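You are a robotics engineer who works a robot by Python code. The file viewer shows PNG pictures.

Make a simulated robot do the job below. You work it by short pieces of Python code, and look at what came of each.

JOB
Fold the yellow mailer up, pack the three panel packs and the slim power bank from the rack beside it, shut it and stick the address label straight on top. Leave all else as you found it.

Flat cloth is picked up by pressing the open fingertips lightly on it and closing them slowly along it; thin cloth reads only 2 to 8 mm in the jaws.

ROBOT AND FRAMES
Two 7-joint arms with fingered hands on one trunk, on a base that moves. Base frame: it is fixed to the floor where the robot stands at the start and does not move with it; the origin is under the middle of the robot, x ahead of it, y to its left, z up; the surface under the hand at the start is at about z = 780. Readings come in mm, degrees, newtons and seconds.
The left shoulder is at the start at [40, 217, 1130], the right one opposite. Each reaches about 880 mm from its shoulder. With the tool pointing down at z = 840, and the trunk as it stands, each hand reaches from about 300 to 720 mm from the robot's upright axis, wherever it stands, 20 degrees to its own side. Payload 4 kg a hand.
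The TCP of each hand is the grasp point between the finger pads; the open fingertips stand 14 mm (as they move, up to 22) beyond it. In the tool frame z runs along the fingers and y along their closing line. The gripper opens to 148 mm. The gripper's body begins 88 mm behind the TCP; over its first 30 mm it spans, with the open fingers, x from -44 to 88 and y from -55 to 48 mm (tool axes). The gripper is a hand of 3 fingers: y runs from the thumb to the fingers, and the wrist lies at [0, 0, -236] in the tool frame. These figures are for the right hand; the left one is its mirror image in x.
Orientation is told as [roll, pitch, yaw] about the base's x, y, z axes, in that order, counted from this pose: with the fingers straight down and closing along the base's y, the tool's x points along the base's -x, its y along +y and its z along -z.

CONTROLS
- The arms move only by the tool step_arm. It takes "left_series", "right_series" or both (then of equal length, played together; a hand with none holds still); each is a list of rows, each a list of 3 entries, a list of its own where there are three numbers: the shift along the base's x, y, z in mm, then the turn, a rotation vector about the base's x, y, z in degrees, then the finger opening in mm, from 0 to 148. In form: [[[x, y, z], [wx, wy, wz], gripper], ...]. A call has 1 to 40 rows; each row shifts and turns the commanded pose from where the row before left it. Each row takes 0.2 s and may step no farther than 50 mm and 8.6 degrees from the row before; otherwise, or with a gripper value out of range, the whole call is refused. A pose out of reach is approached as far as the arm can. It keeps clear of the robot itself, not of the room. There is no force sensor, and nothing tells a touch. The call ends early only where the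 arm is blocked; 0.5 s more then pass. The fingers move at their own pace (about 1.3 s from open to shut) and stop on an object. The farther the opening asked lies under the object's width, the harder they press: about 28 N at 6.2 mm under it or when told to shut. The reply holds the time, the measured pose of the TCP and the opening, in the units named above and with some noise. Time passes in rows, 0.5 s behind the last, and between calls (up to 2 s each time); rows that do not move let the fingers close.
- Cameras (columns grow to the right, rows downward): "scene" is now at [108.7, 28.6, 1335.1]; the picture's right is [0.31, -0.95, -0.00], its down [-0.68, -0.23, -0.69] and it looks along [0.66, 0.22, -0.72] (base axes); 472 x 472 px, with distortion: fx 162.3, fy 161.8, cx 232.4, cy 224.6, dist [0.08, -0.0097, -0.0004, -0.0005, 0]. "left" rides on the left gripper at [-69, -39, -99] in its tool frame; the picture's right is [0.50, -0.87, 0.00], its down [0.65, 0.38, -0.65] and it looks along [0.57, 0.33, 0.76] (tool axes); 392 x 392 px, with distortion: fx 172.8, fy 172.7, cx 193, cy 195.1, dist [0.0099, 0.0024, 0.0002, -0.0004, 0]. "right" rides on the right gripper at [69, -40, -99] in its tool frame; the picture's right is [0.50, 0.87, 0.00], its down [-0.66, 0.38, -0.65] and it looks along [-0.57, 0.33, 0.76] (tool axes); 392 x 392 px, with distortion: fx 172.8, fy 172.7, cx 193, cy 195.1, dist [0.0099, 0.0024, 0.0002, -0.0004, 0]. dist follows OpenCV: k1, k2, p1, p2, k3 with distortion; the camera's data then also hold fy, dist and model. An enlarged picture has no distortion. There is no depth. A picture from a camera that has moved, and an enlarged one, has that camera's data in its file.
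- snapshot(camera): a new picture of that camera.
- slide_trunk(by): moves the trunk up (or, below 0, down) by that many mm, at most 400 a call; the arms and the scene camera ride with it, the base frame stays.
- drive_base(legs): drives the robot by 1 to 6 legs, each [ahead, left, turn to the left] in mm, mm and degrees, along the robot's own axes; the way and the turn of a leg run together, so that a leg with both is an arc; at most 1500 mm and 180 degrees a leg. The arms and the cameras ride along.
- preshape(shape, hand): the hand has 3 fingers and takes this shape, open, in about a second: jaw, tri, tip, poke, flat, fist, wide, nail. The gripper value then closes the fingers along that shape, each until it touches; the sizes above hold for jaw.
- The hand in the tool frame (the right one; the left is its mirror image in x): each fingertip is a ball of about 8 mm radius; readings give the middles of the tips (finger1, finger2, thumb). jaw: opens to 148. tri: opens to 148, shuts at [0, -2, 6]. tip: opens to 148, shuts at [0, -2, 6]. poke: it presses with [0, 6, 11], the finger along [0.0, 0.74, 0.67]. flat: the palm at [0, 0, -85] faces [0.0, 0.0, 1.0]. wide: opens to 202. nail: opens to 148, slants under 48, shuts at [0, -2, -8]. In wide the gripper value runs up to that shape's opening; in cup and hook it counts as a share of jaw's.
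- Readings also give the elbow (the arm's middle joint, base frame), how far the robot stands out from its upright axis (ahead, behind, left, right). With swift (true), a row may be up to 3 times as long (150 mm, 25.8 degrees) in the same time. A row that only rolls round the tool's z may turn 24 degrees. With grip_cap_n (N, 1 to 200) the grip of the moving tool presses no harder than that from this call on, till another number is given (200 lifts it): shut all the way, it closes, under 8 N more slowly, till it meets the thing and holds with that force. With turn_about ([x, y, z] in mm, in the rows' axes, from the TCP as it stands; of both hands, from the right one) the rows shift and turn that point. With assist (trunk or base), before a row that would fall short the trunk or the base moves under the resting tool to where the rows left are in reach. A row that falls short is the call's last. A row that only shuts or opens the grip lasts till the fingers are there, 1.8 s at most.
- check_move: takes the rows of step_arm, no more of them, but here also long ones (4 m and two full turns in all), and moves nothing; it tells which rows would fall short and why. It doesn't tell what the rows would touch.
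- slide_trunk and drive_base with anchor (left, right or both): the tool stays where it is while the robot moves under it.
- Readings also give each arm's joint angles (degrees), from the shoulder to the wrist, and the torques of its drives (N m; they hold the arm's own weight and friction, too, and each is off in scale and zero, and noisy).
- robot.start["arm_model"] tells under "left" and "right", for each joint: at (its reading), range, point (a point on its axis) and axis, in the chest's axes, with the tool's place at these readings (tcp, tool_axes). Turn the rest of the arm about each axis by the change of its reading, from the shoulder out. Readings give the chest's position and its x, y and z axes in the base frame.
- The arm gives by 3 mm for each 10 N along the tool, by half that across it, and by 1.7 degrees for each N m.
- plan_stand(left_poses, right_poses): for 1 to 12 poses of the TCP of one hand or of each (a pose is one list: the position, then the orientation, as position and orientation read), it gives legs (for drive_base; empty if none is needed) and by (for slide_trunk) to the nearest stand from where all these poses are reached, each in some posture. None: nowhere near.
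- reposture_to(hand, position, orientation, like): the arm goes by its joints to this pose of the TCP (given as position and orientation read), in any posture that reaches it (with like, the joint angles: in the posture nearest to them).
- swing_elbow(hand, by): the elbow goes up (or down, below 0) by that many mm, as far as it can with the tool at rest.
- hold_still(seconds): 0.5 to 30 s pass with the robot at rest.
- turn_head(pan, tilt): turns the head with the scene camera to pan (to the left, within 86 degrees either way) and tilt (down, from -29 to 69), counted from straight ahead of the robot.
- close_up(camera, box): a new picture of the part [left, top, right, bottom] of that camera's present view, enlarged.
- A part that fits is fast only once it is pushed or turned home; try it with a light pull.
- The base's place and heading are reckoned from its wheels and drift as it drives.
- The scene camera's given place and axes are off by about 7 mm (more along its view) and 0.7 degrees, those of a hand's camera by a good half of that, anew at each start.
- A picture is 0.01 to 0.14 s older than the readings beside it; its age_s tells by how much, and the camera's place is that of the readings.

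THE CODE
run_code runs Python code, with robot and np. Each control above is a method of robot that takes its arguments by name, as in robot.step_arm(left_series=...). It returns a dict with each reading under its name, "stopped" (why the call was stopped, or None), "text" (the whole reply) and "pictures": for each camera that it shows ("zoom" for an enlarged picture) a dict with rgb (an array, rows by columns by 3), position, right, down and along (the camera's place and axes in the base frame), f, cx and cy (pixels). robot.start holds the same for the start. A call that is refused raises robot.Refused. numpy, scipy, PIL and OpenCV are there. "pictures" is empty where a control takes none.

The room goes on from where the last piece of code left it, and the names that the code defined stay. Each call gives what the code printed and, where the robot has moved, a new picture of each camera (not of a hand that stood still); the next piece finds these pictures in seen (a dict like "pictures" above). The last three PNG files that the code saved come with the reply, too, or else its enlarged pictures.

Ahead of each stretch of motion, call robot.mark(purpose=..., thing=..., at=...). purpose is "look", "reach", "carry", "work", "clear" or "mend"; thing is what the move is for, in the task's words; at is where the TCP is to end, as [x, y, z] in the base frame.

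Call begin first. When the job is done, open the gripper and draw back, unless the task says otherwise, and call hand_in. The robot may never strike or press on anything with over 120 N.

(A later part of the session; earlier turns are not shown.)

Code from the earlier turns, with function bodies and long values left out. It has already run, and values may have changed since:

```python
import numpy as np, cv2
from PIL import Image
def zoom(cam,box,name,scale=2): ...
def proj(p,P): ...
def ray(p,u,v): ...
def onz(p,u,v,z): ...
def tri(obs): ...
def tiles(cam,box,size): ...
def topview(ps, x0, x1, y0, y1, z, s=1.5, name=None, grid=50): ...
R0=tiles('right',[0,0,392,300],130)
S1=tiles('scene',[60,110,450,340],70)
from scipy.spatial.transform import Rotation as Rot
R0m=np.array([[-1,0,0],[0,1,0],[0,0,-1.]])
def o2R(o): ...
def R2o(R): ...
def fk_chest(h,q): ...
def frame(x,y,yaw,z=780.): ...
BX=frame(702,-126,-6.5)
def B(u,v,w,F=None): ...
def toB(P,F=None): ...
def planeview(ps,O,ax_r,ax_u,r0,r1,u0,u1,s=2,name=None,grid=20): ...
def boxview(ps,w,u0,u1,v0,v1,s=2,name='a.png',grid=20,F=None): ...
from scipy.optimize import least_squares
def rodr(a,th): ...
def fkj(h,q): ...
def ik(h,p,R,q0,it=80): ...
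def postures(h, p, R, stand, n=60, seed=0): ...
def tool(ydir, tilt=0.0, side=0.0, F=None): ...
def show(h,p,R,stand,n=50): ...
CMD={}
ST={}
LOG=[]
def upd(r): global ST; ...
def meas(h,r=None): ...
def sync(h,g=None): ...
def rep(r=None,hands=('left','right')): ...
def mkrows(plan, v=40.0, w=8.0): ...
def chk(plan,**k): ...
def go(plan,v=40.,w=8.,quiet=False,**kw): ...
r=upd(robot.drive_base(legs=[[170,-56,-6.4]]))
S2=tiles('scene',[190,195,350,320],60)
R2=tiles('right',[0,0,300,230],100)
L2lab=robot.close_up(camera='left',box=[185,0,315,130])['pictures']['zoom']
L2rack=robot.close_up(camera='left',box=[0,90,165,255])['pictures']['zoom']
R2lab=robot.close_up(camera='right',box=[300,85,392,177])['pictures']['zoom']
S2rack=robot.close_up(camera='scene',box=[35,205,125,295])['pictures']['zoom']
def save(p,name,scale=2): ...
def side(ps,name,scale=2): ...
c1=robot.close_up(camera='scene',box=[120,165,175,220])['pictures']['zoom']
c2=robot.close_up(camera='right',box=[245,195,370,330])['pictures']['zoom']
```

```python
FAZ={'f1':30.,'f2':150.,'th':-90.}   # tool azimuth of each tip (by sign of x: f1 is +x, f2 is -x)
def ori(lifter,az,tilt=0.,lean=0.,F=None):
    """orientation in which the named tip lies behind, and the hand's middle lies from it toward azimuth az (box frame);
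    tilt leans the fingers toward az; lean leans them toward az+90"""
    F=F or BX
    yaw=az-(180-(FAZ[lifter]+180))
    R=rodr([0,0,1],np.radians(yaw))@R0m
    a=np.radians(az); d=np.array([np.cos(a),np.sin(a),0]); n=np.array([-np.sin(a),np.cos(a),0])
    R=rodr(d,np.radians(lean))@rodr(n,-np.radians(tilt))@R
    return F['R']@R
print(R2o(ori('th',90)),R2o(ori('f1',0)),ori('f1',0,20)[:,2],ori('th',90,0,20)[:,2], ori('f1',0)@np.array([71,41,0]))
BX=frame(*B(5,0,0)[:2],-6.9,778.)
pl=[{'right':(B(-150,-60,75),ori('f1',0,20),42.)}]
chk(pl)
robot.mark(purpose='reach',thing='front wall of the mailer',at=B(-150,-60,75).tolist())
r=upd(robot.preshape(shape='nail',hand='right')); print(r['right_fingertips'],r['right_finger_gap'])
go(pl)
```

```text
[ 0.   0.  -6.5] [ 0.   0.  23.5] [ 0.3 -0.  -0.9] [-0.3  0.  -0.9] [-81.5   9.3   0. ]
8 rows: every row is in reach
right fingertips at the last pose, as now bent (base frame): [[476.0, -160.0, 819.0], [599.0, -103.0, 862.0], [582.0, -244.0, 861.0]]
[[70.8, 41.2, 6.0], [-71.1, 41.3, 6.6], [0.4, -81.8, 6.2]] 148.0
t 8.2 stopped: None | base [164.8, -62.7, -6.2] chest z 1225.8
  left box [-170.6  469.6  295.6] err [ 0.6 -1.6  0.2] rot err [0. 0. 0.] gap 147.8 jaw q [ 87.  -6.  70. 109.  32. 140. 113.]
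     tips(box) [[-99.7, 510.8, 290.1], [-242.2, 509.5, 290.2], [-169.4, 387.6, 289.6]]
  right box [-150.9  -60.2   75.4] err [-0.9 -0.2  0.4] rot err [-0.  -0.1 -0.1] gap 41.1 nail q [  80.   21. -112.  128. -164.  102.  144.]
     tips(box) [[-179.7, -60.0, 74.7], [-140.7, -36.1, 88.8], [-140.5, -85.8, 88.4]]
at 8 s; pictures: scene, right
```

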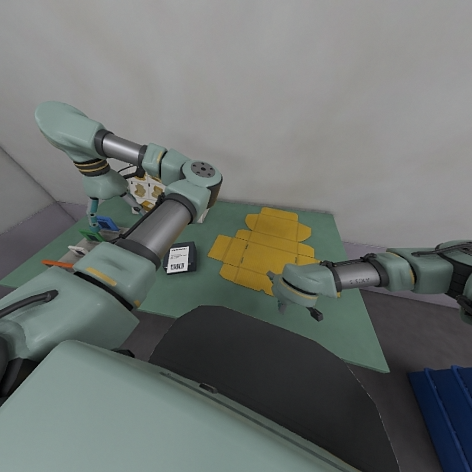

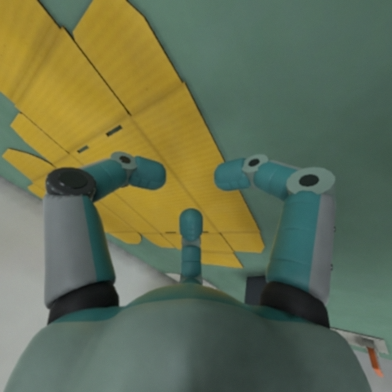

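```python
print(ST['right_fingertips'])
a=robot.close_up(camera='right',box=[205,130,285,210])['pictures']['zoom']
b=robot.close_up(camera='right',box=[155,195,225,265])['pictures']['zoom']
side([a,b],'a.png')
R3=tiles('right',[0,0,300,300],110); ST3=ST
t=boxview(R3,3,-170,200,-300,300,s=2.0,name='b.png')
Rtip=a
```

```text
[[23.5, 13.8, -9.2], [-24.4, 13.8, -9.1], [0.4, -29.3, -8.6]]
at 8 s; pictures: a.png, b.png
```

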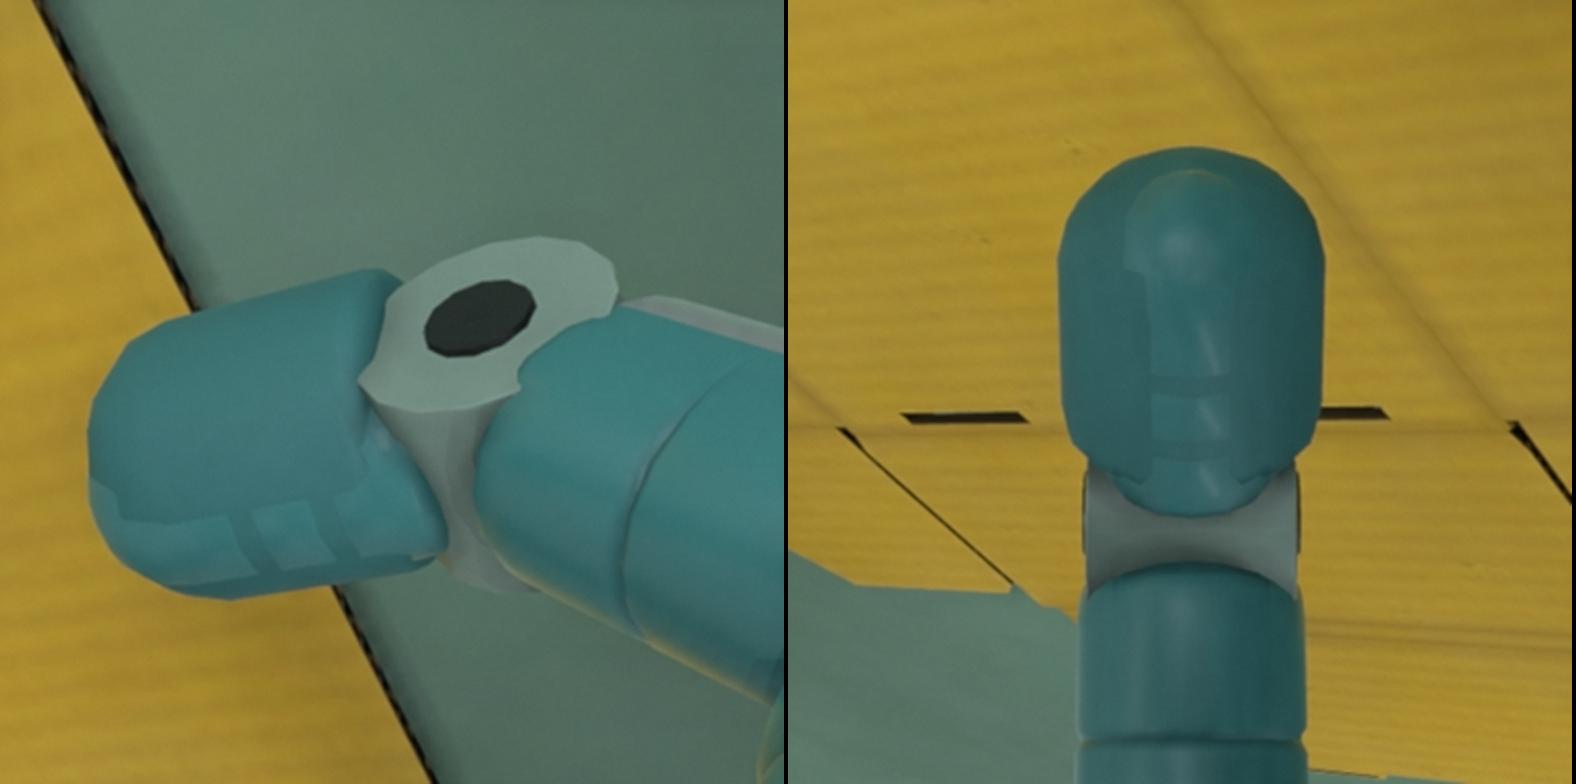

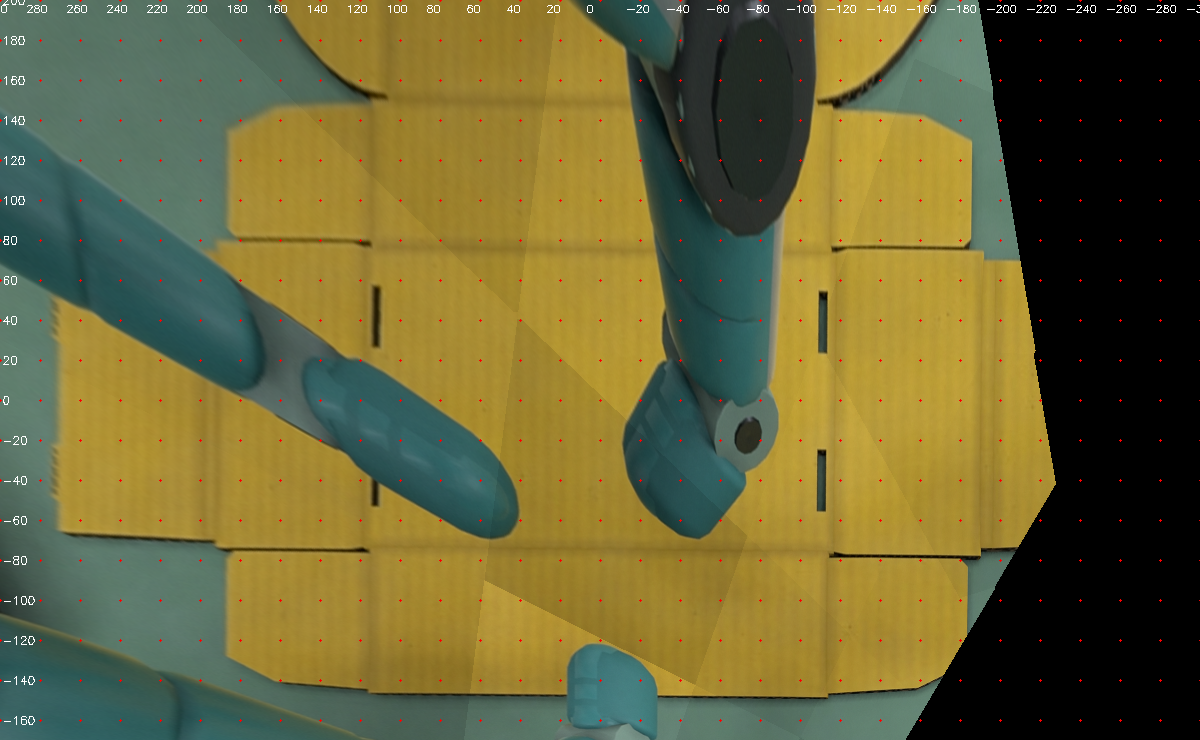

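```python
def stand():
    c=ST['chest position']; return (c[0],c[1],ST['robot x, y, heading'][2],c[2])
Rh=ori('f1',-90)   # left hand: one tip toward +v
for nm in ('f1','f2','th'): print(nm,R2o(ori(nm,-90)))
Rh=ori('f2',-90); print(R2o(Rh))
show('left',B(10,65,130),Rh,stand(),60)
```

```text
f1 [  0.    0.  -66.9]
f2 [ 0.   0.  53.1]
th [  0.    0.  173.1]
[ 0.   0.  53.1]
left [725. -63. 908.] 18
    [  62.   10.  -55.   76.  108. -139. -106.] [ 364.  255. -154.]
    [  55.    3.  -38.   76.  110. -162.  -96.] [ 347.  218. -190.]
    [ 108.    2. -145.   76.  -63.   55.    3.] [389. 208.  92.]
    [ 106.    4. -140.   76.  -70.   59.    5.] [392. 221.  82.]
    [  96.   12. -118.   76.  -98.   77.    7.] [396. 266.  27.]
    [  87.   15. -101.   76. -117.   93.    3.] [394. 284. -22.]
    [  79.   16.  -87.   76. -134.  106.   -4.] [388. 287. -65.]
    [  76.   16.  -83.   76. -139.  110.   -7.] [385. 286. -77.]
    [  67.   13.  -65.   76. -162.  128.  -21.] [ 373.  271. -127.]
at 8 s; pictures: none, as the robot has not moved
```

```python
robot.mark(purpose='reach',thing='base of the mailer (hold it down)',at=B(10,65,130).tolist())
try:
    r=upd(robot.reposture_to(hand='left',position=B(10,65,130).tolist(),orientation=R2o(Rh).tolist(),like=[79,16,-87,76,-134,106,-4]))
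    CMD['left']=[B(10,65,130),Rh,148.]; rep()
except robot.Refused as e: print('refused',e)
```

```text
t 16.7 stopped: None | base [164.8, -62.7, -6.2] chest z 1228.4
  left box [  9.6  65.1 129.7] err [-0.4  0.1 -0.3] rot err [ 0.   0.2 -0.1] gap 147.8 jaw q [  80.   16.  -89.   78. -131.  104.   -2.]
     tips(box) [[10.3, 147.2, 124.3], [-61.4, 23.9, 124.5], [80.7, 24.3, 123.4]]
  right box [-150.4  -62.4   75.9] err [-0.4 -2.4  0.9] rot err [-0.  -0.1 -0.1] gap 41.5 nail q [  80.   21. -112.  128. -164.  102.  144.]
     tips(box) [[-180.4, -63.1, 73.2], [-138.9, -37.7, 88.1], [-139.9, -88.0, 88.9]]
at 17 s; pictures: scene, left
```

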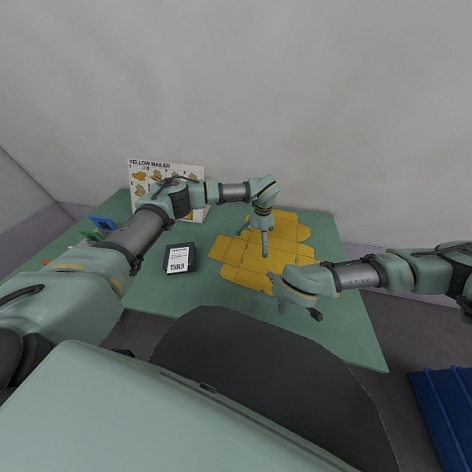

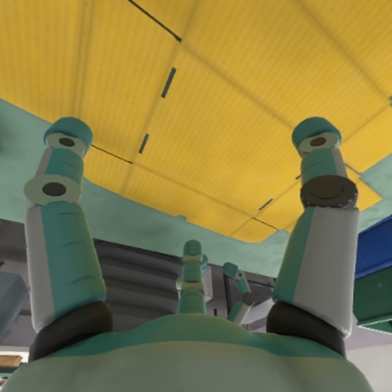

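```python
ST4=ST
L4=tiles('left',[0,0,392,300],130)
S4=tiles('scene',[190,195,350,320],60)
from scipy.ndimage import map_coordinates, gaussian_filter
def yel(p):
    if '_y' not in p:
        im=p['rgb'].astype(float); p['_y']=gaussian_filter(im[...,0]-im[...,2],0.6)
    return p['_y']
DIM=dict(front=151.,ear=190.,side=276.,iw0=73.5,iw1=71.,dust=175.,tuck=370.,tuckw=105.,s0=112.7,s1=117.3,su0=25.,su1=56.)
def edges(D):
    E=[]
    for s in (1,-1):
        for v in np.linspace(20,110,6): E.append((-D['front'],s*v,-1,0))
        for q in (1,-1):
            for u in np.linspace(88,128,4): E.append((q*u,s*D['ear'],0,s))
            for u in (3,10,17,61,66): E.append((q*u,s*D['side'],0,s))
            for k in np.linspace(0.1,0.9,4): E.append((q*(D['iw0']+k*(D['iw1']-D['iw0'])),s*(203+73*k),q,0))
            for u in (32,40,49): E.append((q*u,s*D['s0'],0,s)); E.append((q*u,s*D['s1'],0,-s))
            E.append((q*D['su0'],s*115,q,0)); E.append((q*D['su1'],s*115,-q,0))
        for u in np.linspace(225,265,4): E.append((u,s*D['dust'],0,s))
        for v in np.linspace(10,75,4): E.append((D['tuck'],s*v,1,0))
        for u in (310,325,340): E.append((u,s*D['tuckw'],0,s))
    return np.array(E,float)
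def corr(p,c):
    # c: 3 shifts along, 3 turns (deg) about the camera's own right, down, along
    A=np.stack([p['right'],p['down'],p['along']],1); A2=A@Rot.from_rotvec(np.radians(c[3:])).as_matrix()
    q=dict(p); q['position']=p['position']+A@np.asarray(c[:3]); q['right'],q['down'],q['along']=A2.T; return q
def find_edges(ps,F,D,c,rng=6.,t=0.):
    E=edges(D); out=[]; ss=np.arange(-rng-3,rng+3.01,0.2)
    for i,(u,v,nu,nv) in enumerate(E):
        P=F['o']+(np.stack([u+nu*ss,v+nv*ss,np.full_like(ss,t)],1))@F['R'].T
        best=None
        for k,p in enumerate(ps):
            uv,z=proj(corr(p,c),P); h,w=p['rgb'].shape[:2]; m=min(uv.min(),w-1-uv[:,0].max(),h-1-uv[:,1].max())
            if z.min()>0 and m>2 and (best is None or m>best[0]): best=(m,k,uv)
        if best is None: continue
        _,k,uv=best; y=map_coordinates(yel(ps[k]),[uv[:,1],uv[:,0]],order=1)
        g=-np.gradient(gaussian_filter(y,1.5)); g[:15]=0; g[-15:]=0; j=int(np.argmax(g))
        if y[max(j-10,0)]>70 and y[min(j+10,len(y)-1)]<30: out.append((i,k,uv[j]))
    return out
VIEWS=[('scene',S1,0),('right',R0,0),('scene',S2,1),('right',R2,1),('right',R3,1),('left',L4,1),('scene',S4,1)]
keys=list(DIM)
x=np.zeros(18+4+3+len(keys)); x[18:22]=[706,-126,-6.9,779]; x[25:]=[DIM[k] for k in keys]
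def unpack(x):
    C={'scene':x[0:6],'right':x[6:12],'left':x[12:18]}
    F1=frame(*x[18:22]); F0=frame(x[18]+x[22],x[19]+x[23],x[20]+x[24],x[21])
    return C,[F0,F1],dict(zip(keys,x[25:]))
# first pass: start each view from its own rough offset
rough={0:(-5,0),1:(1,2),2:(-6,-2),3:(5,2),4:(1,1),5:(0,0),6:(-6,-2)}
def resid(x,OBS):
    C,Fs,D=unpack(x); E=edges(D); r=[]
    for (cam,ps,f),obs in zip(VIEWS,OBS):
        F=Fs[f]; cp=[corr(p,C[cam]) for p in ps]
        for i,k,uv in obs:
            q=toB(onz(cp[k],uv[0],uv[1],F['o'][2]),F); dist=np.linalg.norm(cp[k]['position']-B(*E[i,:2],0,F))
            r.append(((q[0]-E[i,0])*E[i,2]+(q[1]-E[i,1])*E[i,3])/(0.3+dist/1000))
    pri=np.r_[x[0:3]/5,x[3:6]/0.45,x[6:9]/2.5,x[9:12]/0.25,x[12:15]/2.5,x[15:18]/0.25,x[22:24]/3,x[24]/0.4]*2
    return np.r_[r,pri]
OBS=[]
for n,(cam,ps,f) in enumerate(VIEWS):
    F=frame(*B(*rough[n],0,frame(*x[18:22]))[:2],-6.9,783 if cam=='scene' else 778)
    OBS.append(find_edges(ps,F,DIM,np.zeros(6),rng=5))
print([len(o) for o in OBS])
for it in range(2):
    s=least_squares(resid,x,args=(OBS,),loss='soft_l1',f_scale=0.7,max_nfev=15); x=s.x
    C,Fs,D=unpack(x); OBS=[find_edges(ps,Fs[f],D,C[cam],rng=1.6) for cam,ps,f in VIEWS]
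    print([len(o) for o in OBS],np.median(np.abs(s.fun)))
with np.printoptions(precision=2): print(C,x[18:25],{k:round(v,1) for k,v in D.items()})
```

```text
[108, 59, 114, 91, 54, 26, 80]
[108, 58, 114, 93, 67, 48, 80] 0.22729343654428724
[108, 61, 114, 93, 68, 55, 81] 0.1587973288019281
{'scene': array([ 0.  ,  0.33, 10.04,  0.34, -0.08,  0.31]), 'right': array([ 1.85,  0.95, -2.21,  0.09,  0.16, -0.09]), 'left': array([ 1.26, -8.62, -3.  ,  0.4 , -0.24, -0.05])} [ 710.09 -122.76   -7.23  777.98   -0.9     1.43    0.17] {'front': np.float64(151.4), 'ear': np.float64(189.9), 'side': np.float64(275.5), 'iw0': np.float64(73.9), 'iw1': np.float64(71.0), 'dust': np.float64(175.6), 'tuck': np.float64(371.5), 'tuckw': np.float64(105.3), 's0': np.float64(111.9), 's1': np.float64(116.4), 'su0': np.float64(24.7), 'su1': np.float64(56.2)}
at 17 s; pictures: 141_zoom.png, 142_zoom.png, 143_zoom.png
```

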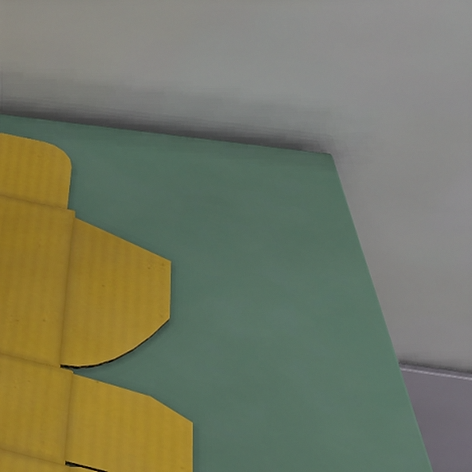

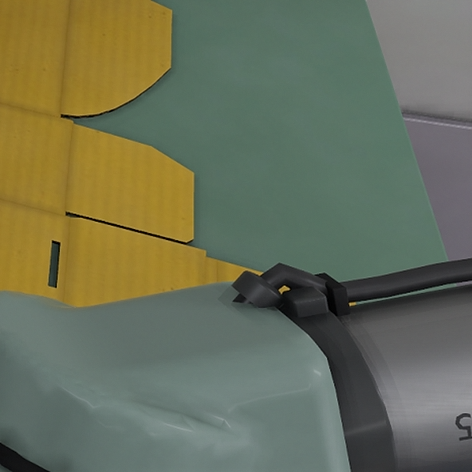

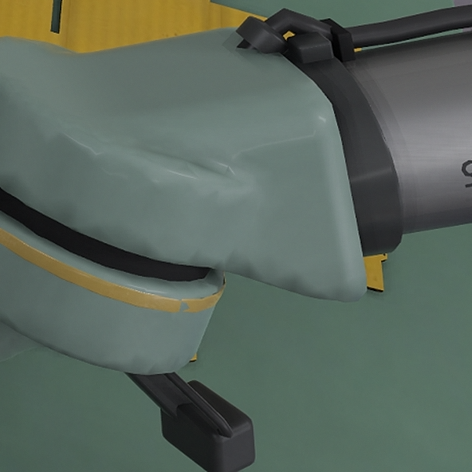

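```python
BX=frame(709,-123.5,-7.1,778.)
Rh=ori('f2',-90)
robot.mark(purpose='reach',thing='base of the mailer (hold it down)',at=B(15,62,14).tolist())
r=go([{'left':(B(15,62,45),Rh,44.),'n':5},{'left':(B(15,62,22),None,None),'n':3}])
print(r['left_joint torques'],r['left_fingertips'])
r=go([{'left':(B(15,62,17),None,None),'n':2}]); print(r['left_joint torques'],r['left_fingertips'])
```

```text
t 18.8 stopped: None | base [164.8, -62.7, -6.2] chest z 1224.7
  left box [14.3 60.6 21.1] err [-0.7 -1.4 -0.9] rot err [0.  0.2 0.1] gap 43.0 jaw q [  70.   13.  -90.   66. -135.   94.   -4.]
     tips(box) [[14.1, 80.6, 17.8], [-2.6, 51.3, 18.1], [39.8, 46.3, 16.3]]
  right box [-151.8  -66.4   75.8] err [-0.3 -2.5  0.8] rot err [-0.  -0.1 -0.1] gap 41.5 nail q [  80.   21. -112.  128. -164.  102.  144.]
     tips(box) [[-181.8, -67.1, 73.1], [-140.4, -41.6, 88.0], [-141.2, -91.9, 88.8]]
[19.94, -0.8, 5.91, 1.44, -0.03, -0.11, 0.12] [[-17.2, 10.1, 3.3], [16.5, 10.0, 3.1], [-0.3, -29.3, 4.7]]
t 19.7 stopped: None | base [164.8, -62.7, -6.2] chest z 1223.7
  left box [15.2 61.8 19.7] err [ 0.2 -0.2  2.7] rot err [-0.1  0.1 -0. ] gap 44.0 jaw q [  70.   13.  -90.   66. -135.   94.   -4.]
     tips(box) [[15.4, 91.6, 13.8], [-11.5, 46.9, 14.0], [40.7, 46.9, 13.7]]
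  right box [-152.3  -66.3   76.1] err [-0.8 -2.5  1.1] rot err [-0.  -0.1 -0.1] gap 41.5 nail q [  80.   21. -112.  128. -164.  102.  144.]
     tips(box) [[-182.3, -67.1, 73.4], [-140.9, -41.5, 88.3], [-141.7, -91.9, 89.1]]
[16.86, -0.3, 4.02, 0.23, -0.11, -0.24, 0.01] [[-25.9, 14.7, 5.9], [26.3, 15.6, 5.7], [0.2, -29.6, 6.0]]
at 20 s; pictures: scene, left
```

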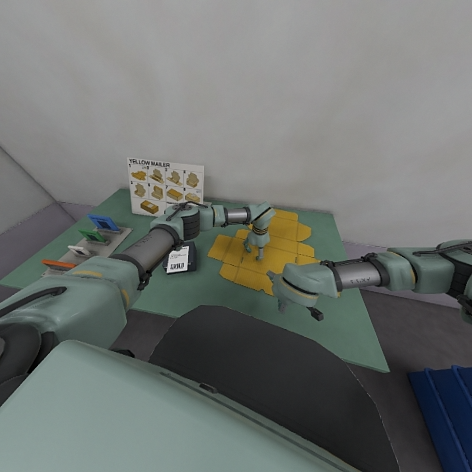

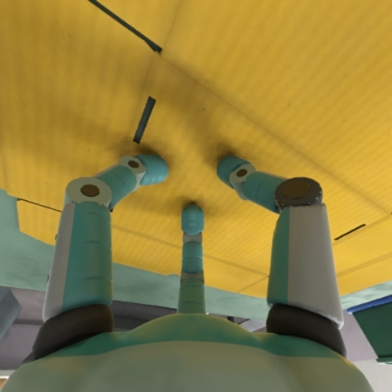

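```python
L5=tiles('left',[0,0,392,300],130); ST5=ST
VIEWS.append(('left',L5,1))
def resid2(x,OBS): return np.r_[resid(x,OBS),(x[21]-783)/0.03]
C,Fs,D=unpack(x); OBS=[find_edges(ps,Fs[f],D,C[cam],rng=2.5) for cam,ps,f in VIEWS]
for it in range(2):
    s=least_squares(lambda x,O: (lambda r: np.r_[np.sign(r[:-22])*np.sqrt(2*(np.sqrt(1+(r[:-22]/0.7)**2)-1))*0.7,r[-22:]])(resid2(x,O)),x,args=(OBS,),max_nfev=12); x=s.x
    C,Fs,D=unpack(x); OBS=[find_edges(ps,Fs[f],D,C[cam],rng=1.6) for cam,ps,f in VIEWS]
    print([len(o) for o in OBS],np.median(np.abs(s.fun)))
with np.printoptions(precision=2): print(C,x[18:25],{k:round(float(v),1) for k,v in D.items()})
a=robot.close_up(camera='left',box=[205,225,265,285])['pictures']['zoom']
b=robot.close_up(camera='left',box=[120,130,260,240])['pictures']['zoom']
side([a,b],'a.png')
```

```text
[108, 61, 114, 93, 68, 55, 81, 36] 0.18755533568532382
[108, 61, 114, 93, 68, 55, 81, 36] 0.18643589287632625
{'scene': array([ 1.94, -1.71,  4.19,  0.35, -0.07,  0.31]), 'right': array([ 0.04,  2.66, -7.86,  0.1 ,  0.15, -0.07]), 'left': array([ 2.45, -4.35, -5.31,  0.19, -0.18, -0.08])} [ 708.51 -125.44   -7.24  783.     -0.3     1.1     0.17] {'front': 151.6, 'ear': 190.1, 'side': 275.8, 'iw0': 74.0, 'iw1': 71.1, 'dust': 175.8, 'tuck': 372.0, 'tuckw': 105.4, 's0': 112.1, 's1': 116.5, 'su0': 24.8, 'su1': 56.4}
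at 20 s; pictures: a.png
```

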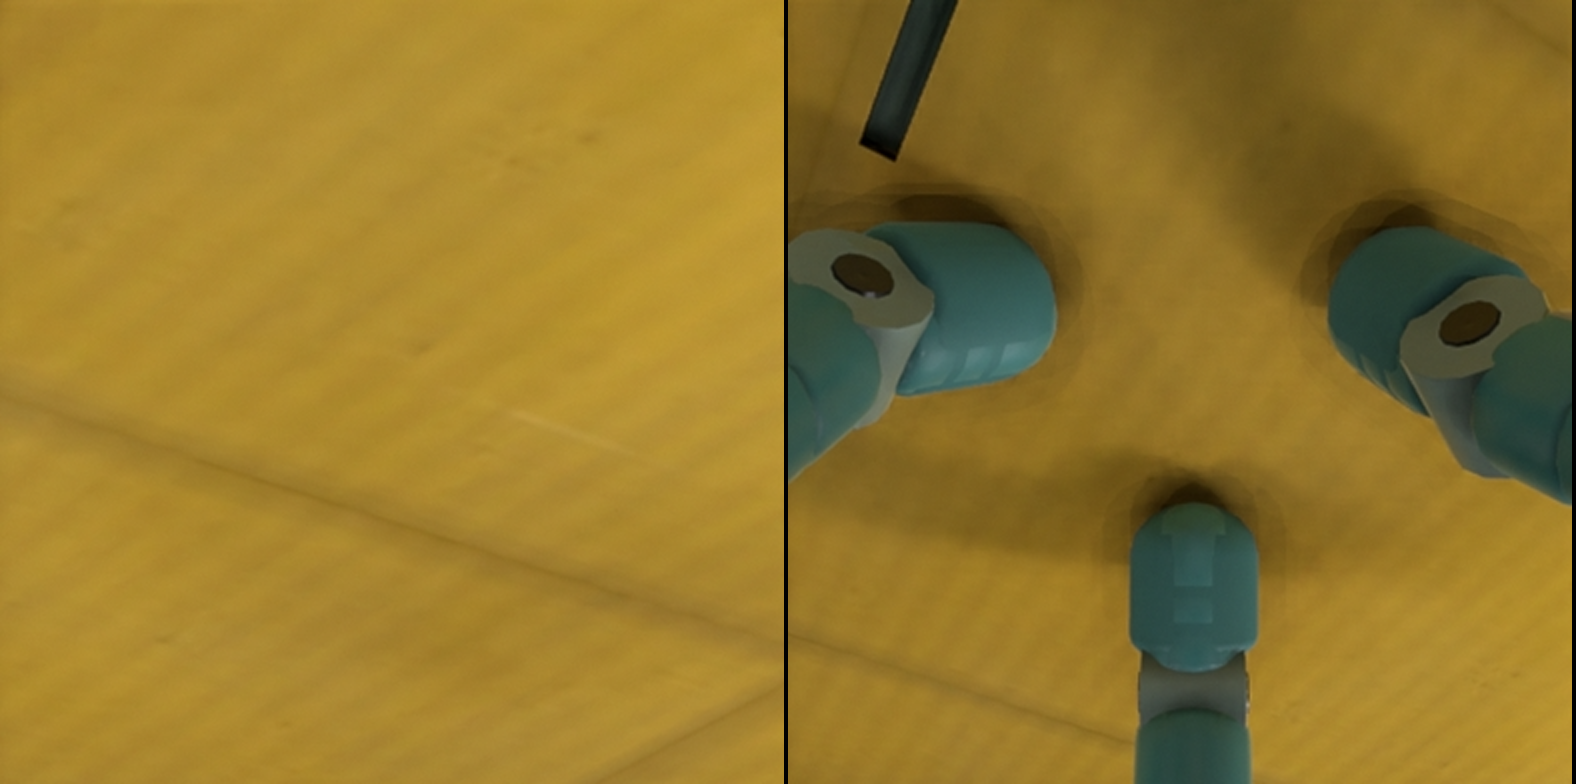

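```python
def draw_tips(p,h,st,img=None,c=None,scale=2,col=(255,0,0)):
    q=corr(p,c) if c is not None else p
    img=cv2.resize(p['rgb'],None,fx=scale,fy=scale,interpolation=cv2.INTER_CUBIC) if img is None else img
    P,R=meas(h,st)
    for t in st[h+'_fingertips']:
        X=P+R@np.array(t); d=X-q['position']; d/=np.linalg.norm(d); e1=np.cross(d,[0.3,0.5,0.8]); e1/=np.linalg.norm(e1); e2=np.cross(d,e1)
        th=np.linspace(0,2*np.pi,30); uv,_=proj(q,X+8*(np.cos(th)[:,None]*e1+np.sin(th)[:,None]*e2))
        cv2.polylines(img,[np.round((uv+.5)*scale-.5).astype(np.int32)],True,col,1)
    return img
r=robot.snapshot(camera='left'); print([k for k in r]); 
i1=draw_tips(b,'left',ST5); i1=draw_tips(b,'left',ST5,i1,C['left'],col=(0,0,255))
b2=robot.close_up(camera='right',box=[120,130,260,250])['pictures']['zoom']
i2=draw_tips(b2,'right',ST5); i2=draw_tips(b2,'right',ST5,i2,C['right'],col=(0,0,255))
side([i1,i2],'a.png',1)
b3=robot.close_up(camera='scene',box=[235,225,280,270])['pictures']['zoom']
i3=draw_tips(b3,'left',ST5); i3=draw_tips(b3,'left',ST5,i3,C['scene'],col=(0,0,255)); side([i3],'b.png',1)
```

```text
['stopped', 'text', 'taken', 'pictures']
at 20 s; pictures: a.png, b.png
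```

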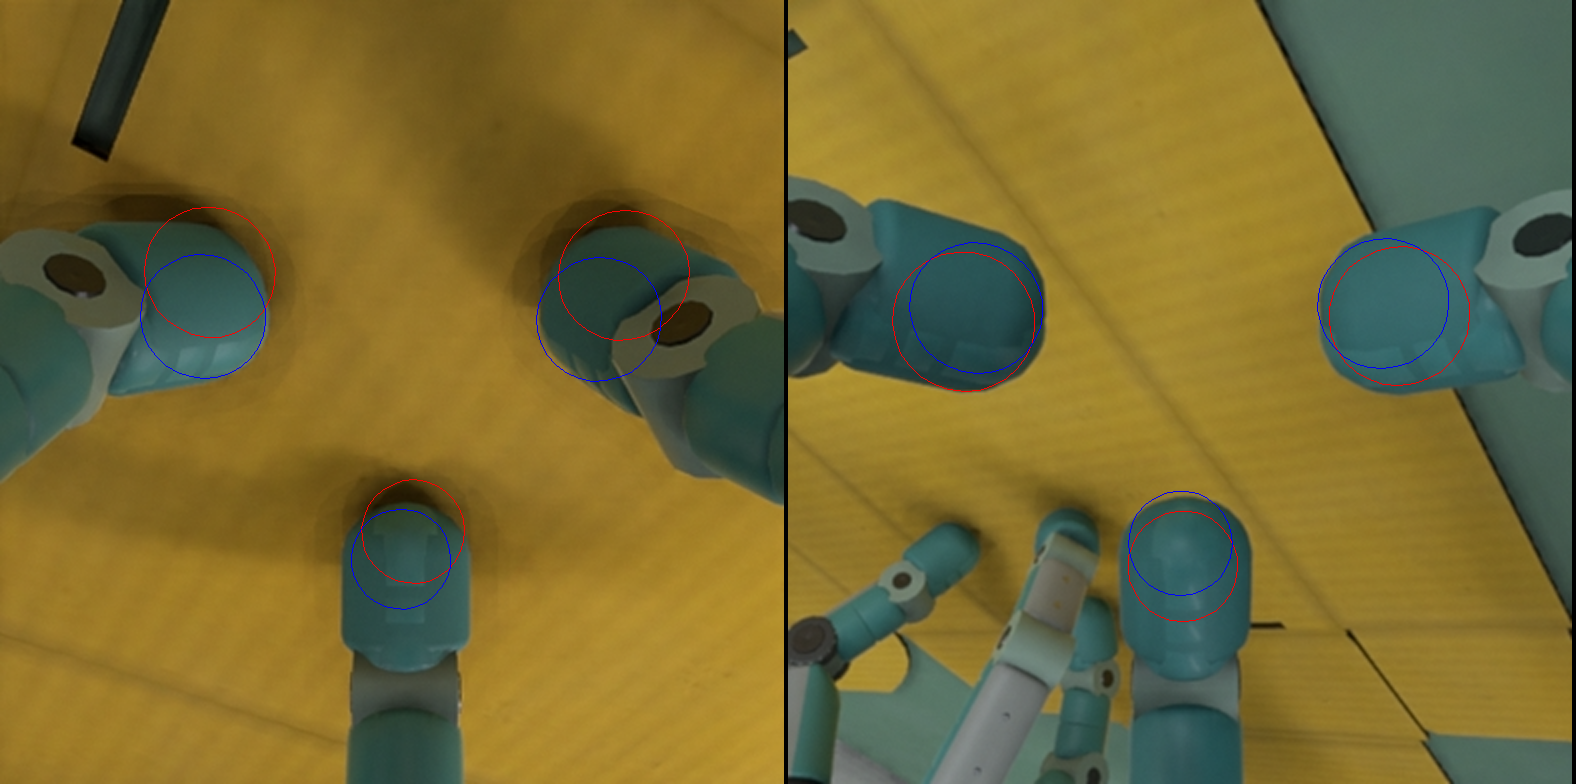

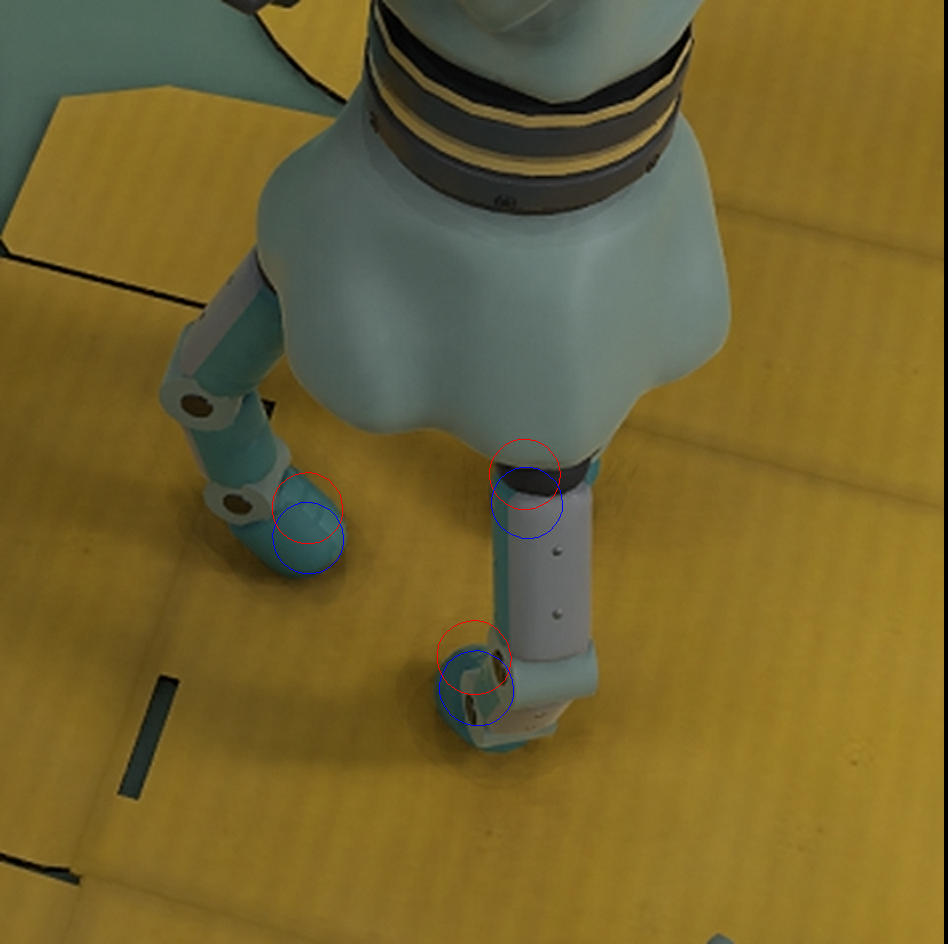

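```python
CAM=C; DIMS=D
pl_cmd=CMD['left'][0].copy()
BX=frame(708.5,-125.4,-7.24,780.)
TIPN={'f1':np.array([24.3,14.0,-9.1]),'f2':np.array([-24.4,13.8,-9.1]),'th':np.array([0.4,-29.3,-8.7])}
def at_tip(tip,R,u,v,w): return B(u,v,w)-R@np.asarray(tip)
Rf=ori('f1',0,12)
robot.mark(purpose='reach',thing='front wall of the mailer',at=at_tip(TIPN['f1'],Rf,-170,-60,10).tolist())
r=go([{'right':(at_tip(TIPN['f1'],Rf,-170,-60,22),Rf,42.),'n':3},{'right':(at_tip(TIPN['f1'],Rf,-170,-60,13),Rf,42.),'n':2}])
print(r['right_joint torques'],r['right_fingertips'])
r=go([{'right':(at_tip(TIPN['f1'],Rf,-170,-60,9),Rf,42.),'n':2}])
print(r['right_joint torques'],r['right_fingertips'])
def zc(cam,P,half=40,fix=True):
    """close-up of camera round the point P; half in mm"""
    p=robot.snapshot(camera=cam)['pictures'][cam]; uv,z=proj(corr(p,CAM[cam]),P); n=p['rgb'].shape[0]
    hp=max(half*p['f']/z,14); hp=min(hp,n/2); u=np.clip(uv[0],hp,n-hp); v=np.clip(uv[1],hp,n-hp)
    q=robot.close_up(camera=cam,box=[int(u-hp),int(v-hp),int(u+hp),int(v+hp)])['pictures']['zoom']
    return corr(q,CAM[cam]) if fix else q
side([zc('right',B(-160,-60,5),30),zc('left',B(-160,-60,15),45)],'a.png')
```

```text
t 21.6 stopped: None | base [164.8, -62.7, -6.2] chest z 1224.0
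  left box [15.7 63.9 17.8] err [ 0.6 -0.1  2.8] rot err [ 0.   0.2 -0. ] gap 44.4 jaw q [  70.   12.  -90.   66. -135.   94.   -4.]
     tips(box) [[15.8, 93.7, 11.9], [-11.0, 48.8, 12.2], [42.0, 48.4, 11.8]]
  right box [-142.4  -61.3    9.7] err [-1.7 -1.4 -0.2] rot err [0.2 0.1 0.1] gap 41.5 nail q [  73.   21. -110.  115. -156.   91.  137.]
     tips(box) [[-172.6, -62.1, 11.3], [-129.4, -36.6, 20.3], [-130.1, -86.9, 21.0]]
[15.66, 1.89, 5.39, 2.56, 0.09, -0.07, -0.24] [[25.6, 14.0, -7.8], [-25.3, 14.0, -7.6], [0.4, -29.3, -8.6]]
t 22.6 stopped: None | base [164.8, -62.7, -6.2] chest z 1224.0
  left box [15.8 63.8 18.1] err [ 0.7 -0.2  3.1] rot err [0.1 0.2 0. ] gap 43.9 jaw q [  70.   12.  -90.   66. -135.   94.   -4.]
     tips(box) [[15.2, 92.5, 12.2], [-10.9, 48.8, 12.5], [42.2, 48.3, 12.1]]
  right box [-140.2  -60.     6.3] err [ 0.5 -0.1  0.4] rot err [0.2 0.1 0.1] gap 41.5 nail q [  72.   21. -110.  114. -156.   91.  137.]
     tips(box) [[-170.3, -60.8, 7.9], [-127.2, -35.3, 16.9], [-127.9, -85.6, 17.6]]
[14.77, 2.13, 5.17, 2.46, 0.07, -0.07, -0.19] [[25.6, 14.0, -7.8], [-25.3, 14.0, -7.6], [0.4, -29.3, -8.6]]
at 23 s; pictures: scene, right, a.png
```

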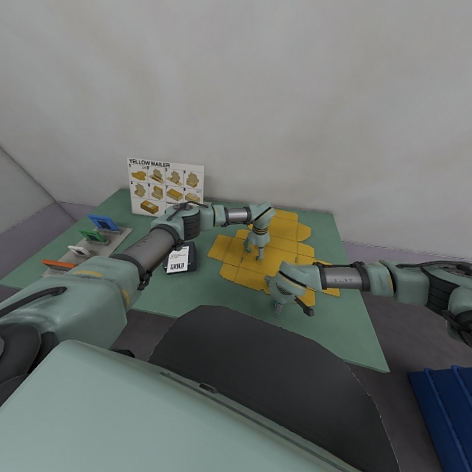

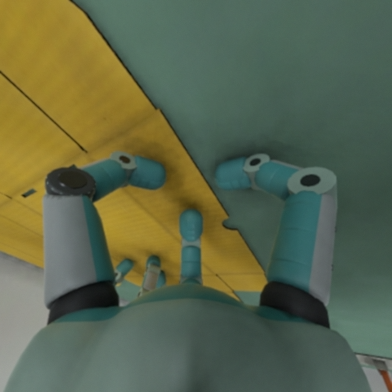

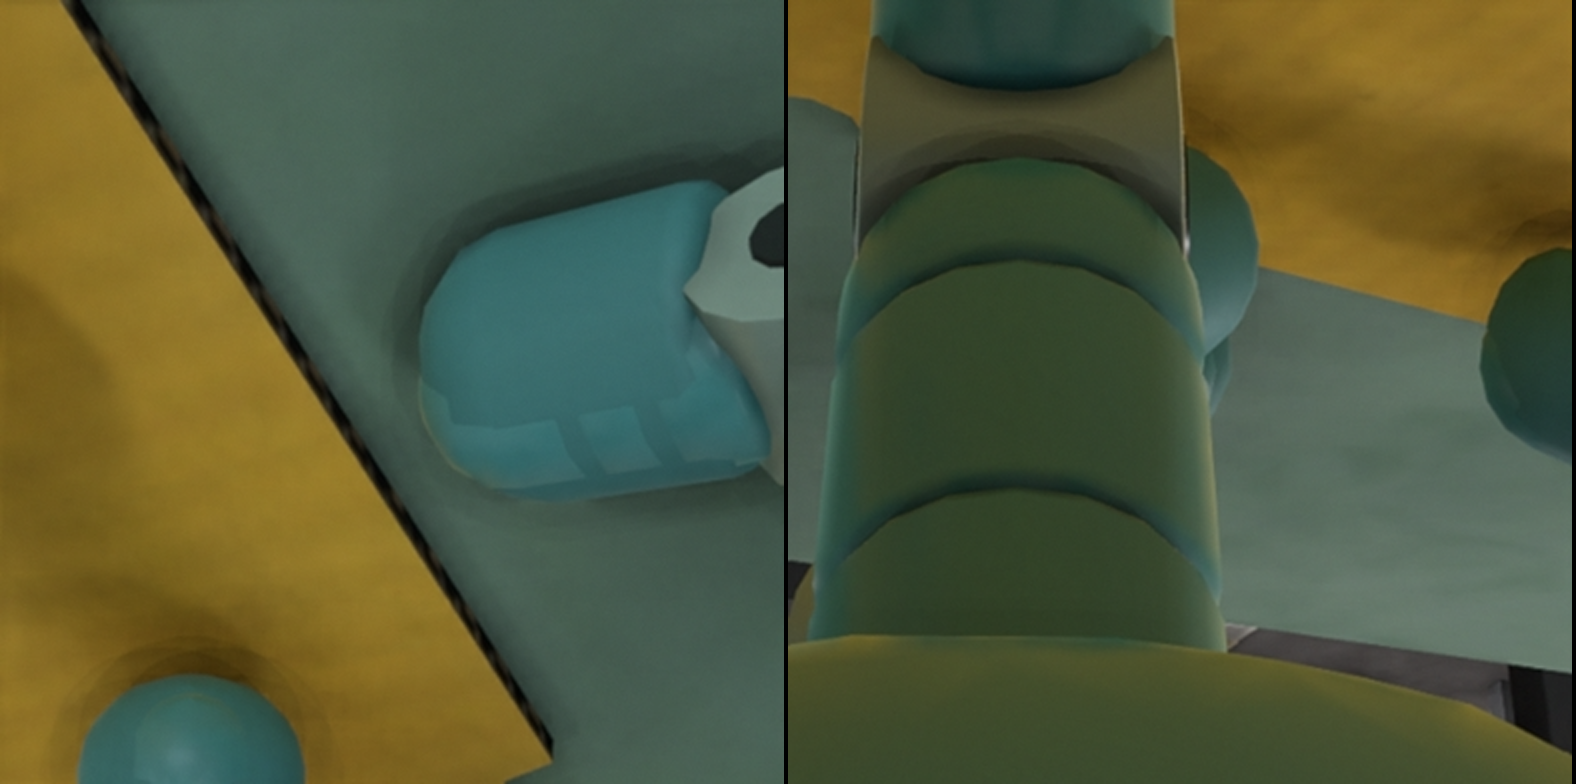

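```python
robot.mark(purpose='work',thing='fold up the front wall',at=at_tip(TIPN['f1'],Rf,-155,-60,8).tolist())
r=go([{'right':(at_tip(TIPN['f1'],Rf,-167,-60,8),Rf,42.),'n':1},{'right':(at_tip(TIPN['f1'],Rf,-155.5,-60,8),Rf,42.),'n':4}])
print(r['right_joint torques'],r['right_fingertips'])
side([zc('right',B(-155,-60,5),30),zc('right',B(-150,-130,5),60)],'a.png')
```

```text
t 24.2 stopped: None | base [164.8, -62.7, -6.2] chest z 1224.0
  left box [15.8 63.5 17.7] err [ 0.7 -0.5  2.7] rot err [0.1 0.2 0. ] gap 45.3 jaw q [  70.   12.  -90.   66. -135.   94.   -4.]
     tips(box) [[14.9, 93.7, 12.1], [-10.8, 48.5, 12.1], [42.2, 48.0, 11.7]]
  right box [-127.7  -60.8    6. ] err [-1.5 -0.8  1.1] rot err [-0.   0.2  0.1] gap 41.9 nail q [  73.   21. -110.  112. -154.   90.  135.]
     tips(box) [[-158.7, -60.6, 7.9], [-114.7, -36.0, 16.5], [-115.4, -86.3, 17.4]]
[15.72, 2.39, 5.36, 0.99, -0.26, -0.17, -0.24] [[25.9, 15.2, -8.2], [-25.3, 14.0, -7.6], [0.4, -29.3, -8.6]]
at 24 s; pictures: scene, right, a.png
```

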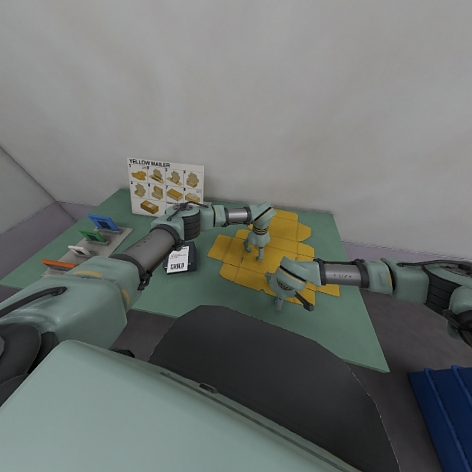

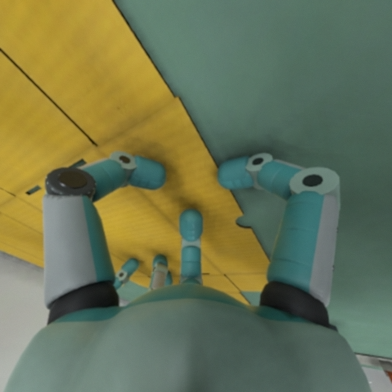

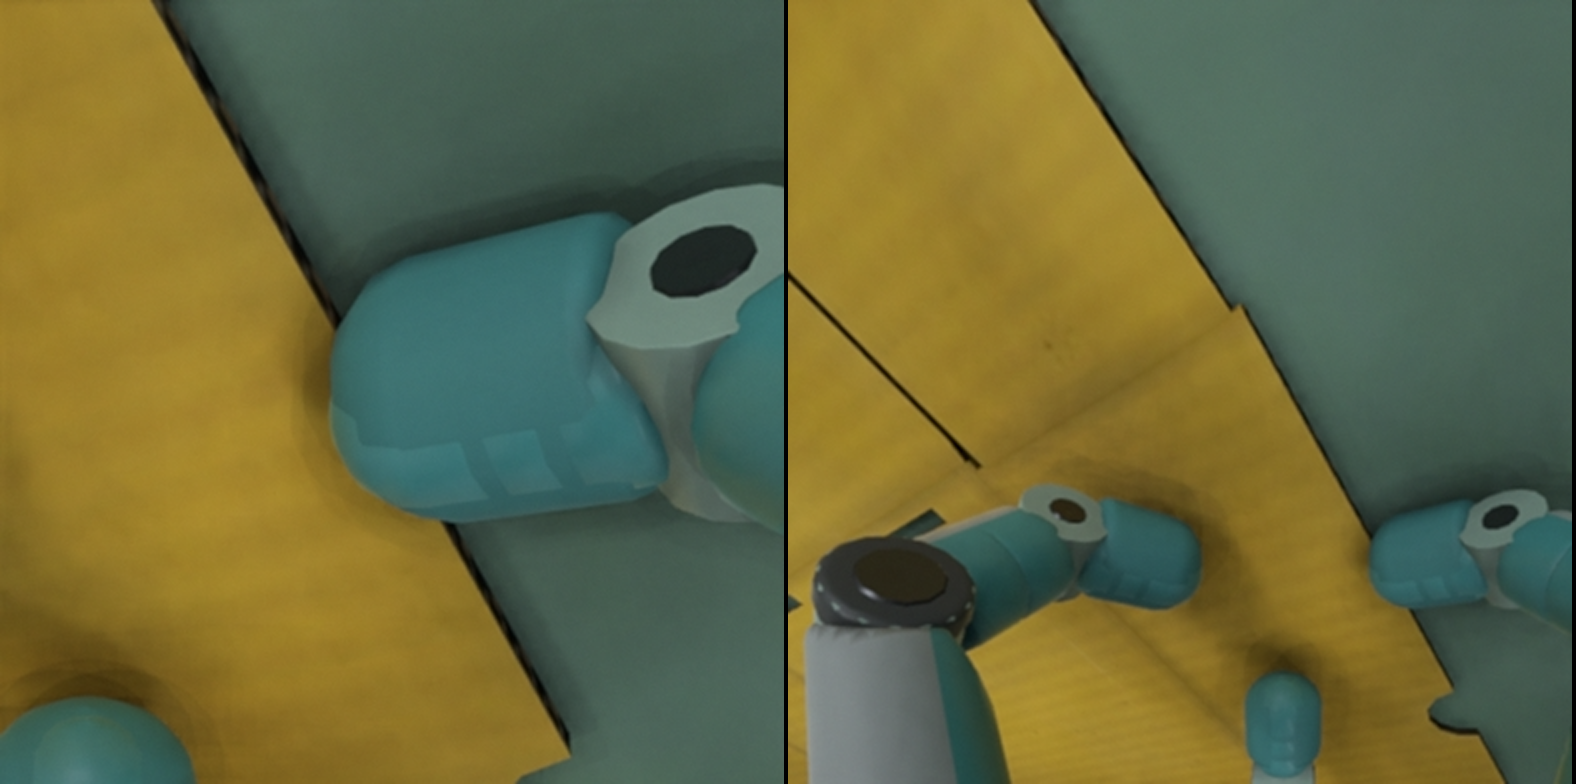

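```python
A0=zc('right',B(-150,-70,5),45)
r=go([{'right':(at_tip(TIPN['f1'],Rf,-150.5,-60,8),Rf,42.),'n':3}])
print(r['right_joint torques'],r['right_fingertips'])
A1=zc('right',B(-150,-70,5),45)
side([A0,A1],'a.png')
```

```text
t 25.4 stopped: None | base [164.8, -62.7, -6.2] chest z 1224.1
  left box [15.  63.2 17.4] err [-0.1 -0.8  2.4] rot err [0.1 0.2 0. ] gap 45.0 jaw q [  70.   12.  -90.   65. -135.   94.   -4.]
     tips(box) [[15.3, 95.6, 11.3], [-11.7, 48.2, 11.8], [41.3, 47.7, 11.4]]
  right box [-123.1  -60.7    5.7] err [-2.  -0.7  0.8] rot err [-0.1  0.4  0.1] gap 42.1 nail q [  73.   21. -109.  110. -154.   89.  134.]
     tips(box) [[-154.2, -60.5, 7.7], [-110.1, -35.9, 16.1], [-110.8, -86.2, 17.1]]
[16.49, 1.35, 5.39, 0.59, -0.76, -0.4, -0.22] [[25.9, 15.2, -8.2], [-25.3, 14.0, -7.6], [0.4, -29.3, -8.6]]
at 25 s; pictures: scene, right, a.png
```

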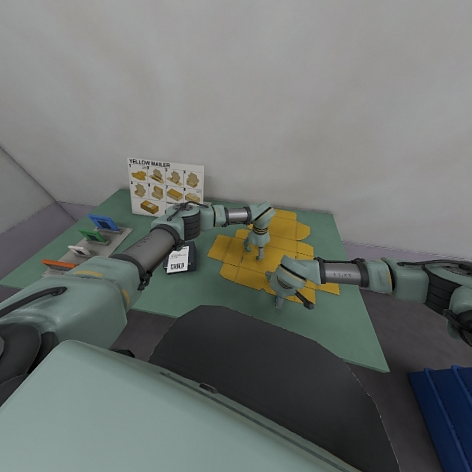

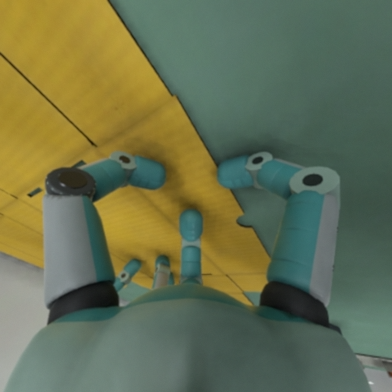

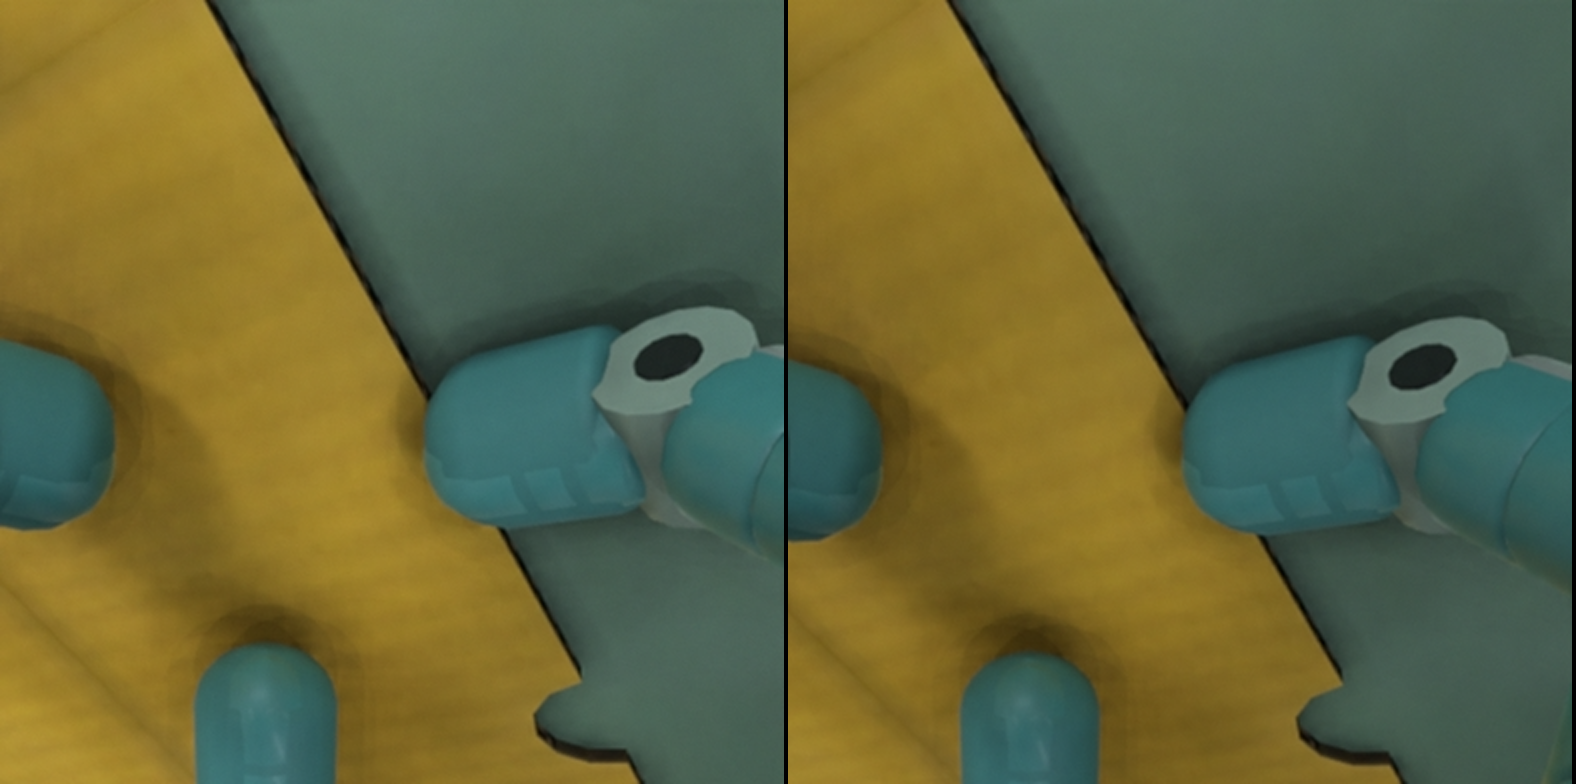

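```python
r=go([{'right':(at_tip(TIPN['f1'],Rf,-149,-60,17),Rf,42.),'n':6}])
print(r['right_joint torques'],r['right_fingertips'])
A2=zc('right',B(-150,-70,10),45)
side([A2,zc('scene',B(-110,40,10),170)],'a.png')
```

```text
t 27.3 stopped: None | base [164.9, -62.7, -6.2] chest z 1225.0
  left box [15.4 62.9 17.2] err [ 0.3 -1.   2.2] rot err [-0.   0.1 -0. ] gap 44.6 jaw q [  70.   12.  -90.   66. -135.   94.   -4.]
     tips(box) [[13.6, 92.6, 11.3], [-11.2, 47.9, 11.6], [41.8, 47.4, 11.2]]
  right box [-120.   -59.5   14.2] err [-0.3  0.5  0.3] rot err [0.2 0.1 0.1] gap 40.9 nail q [  74.   21. -109.  111. -153.   90.  134.]
     tips(box) [[-148.9, -58.9, 17.5], [-107.0, -34.7, 24.8], [-107.7, -85.1, 25.5]]
[15.84, 0.92, 5.46, 2.61, -0.02, -0.06, -0.17] [[23.6, 14.4, -9.2], [-25.3, 14.0, -7.6], [0.4, -29.3, -8.6]]
at 27 s; pictures: scene, right, a.png
```

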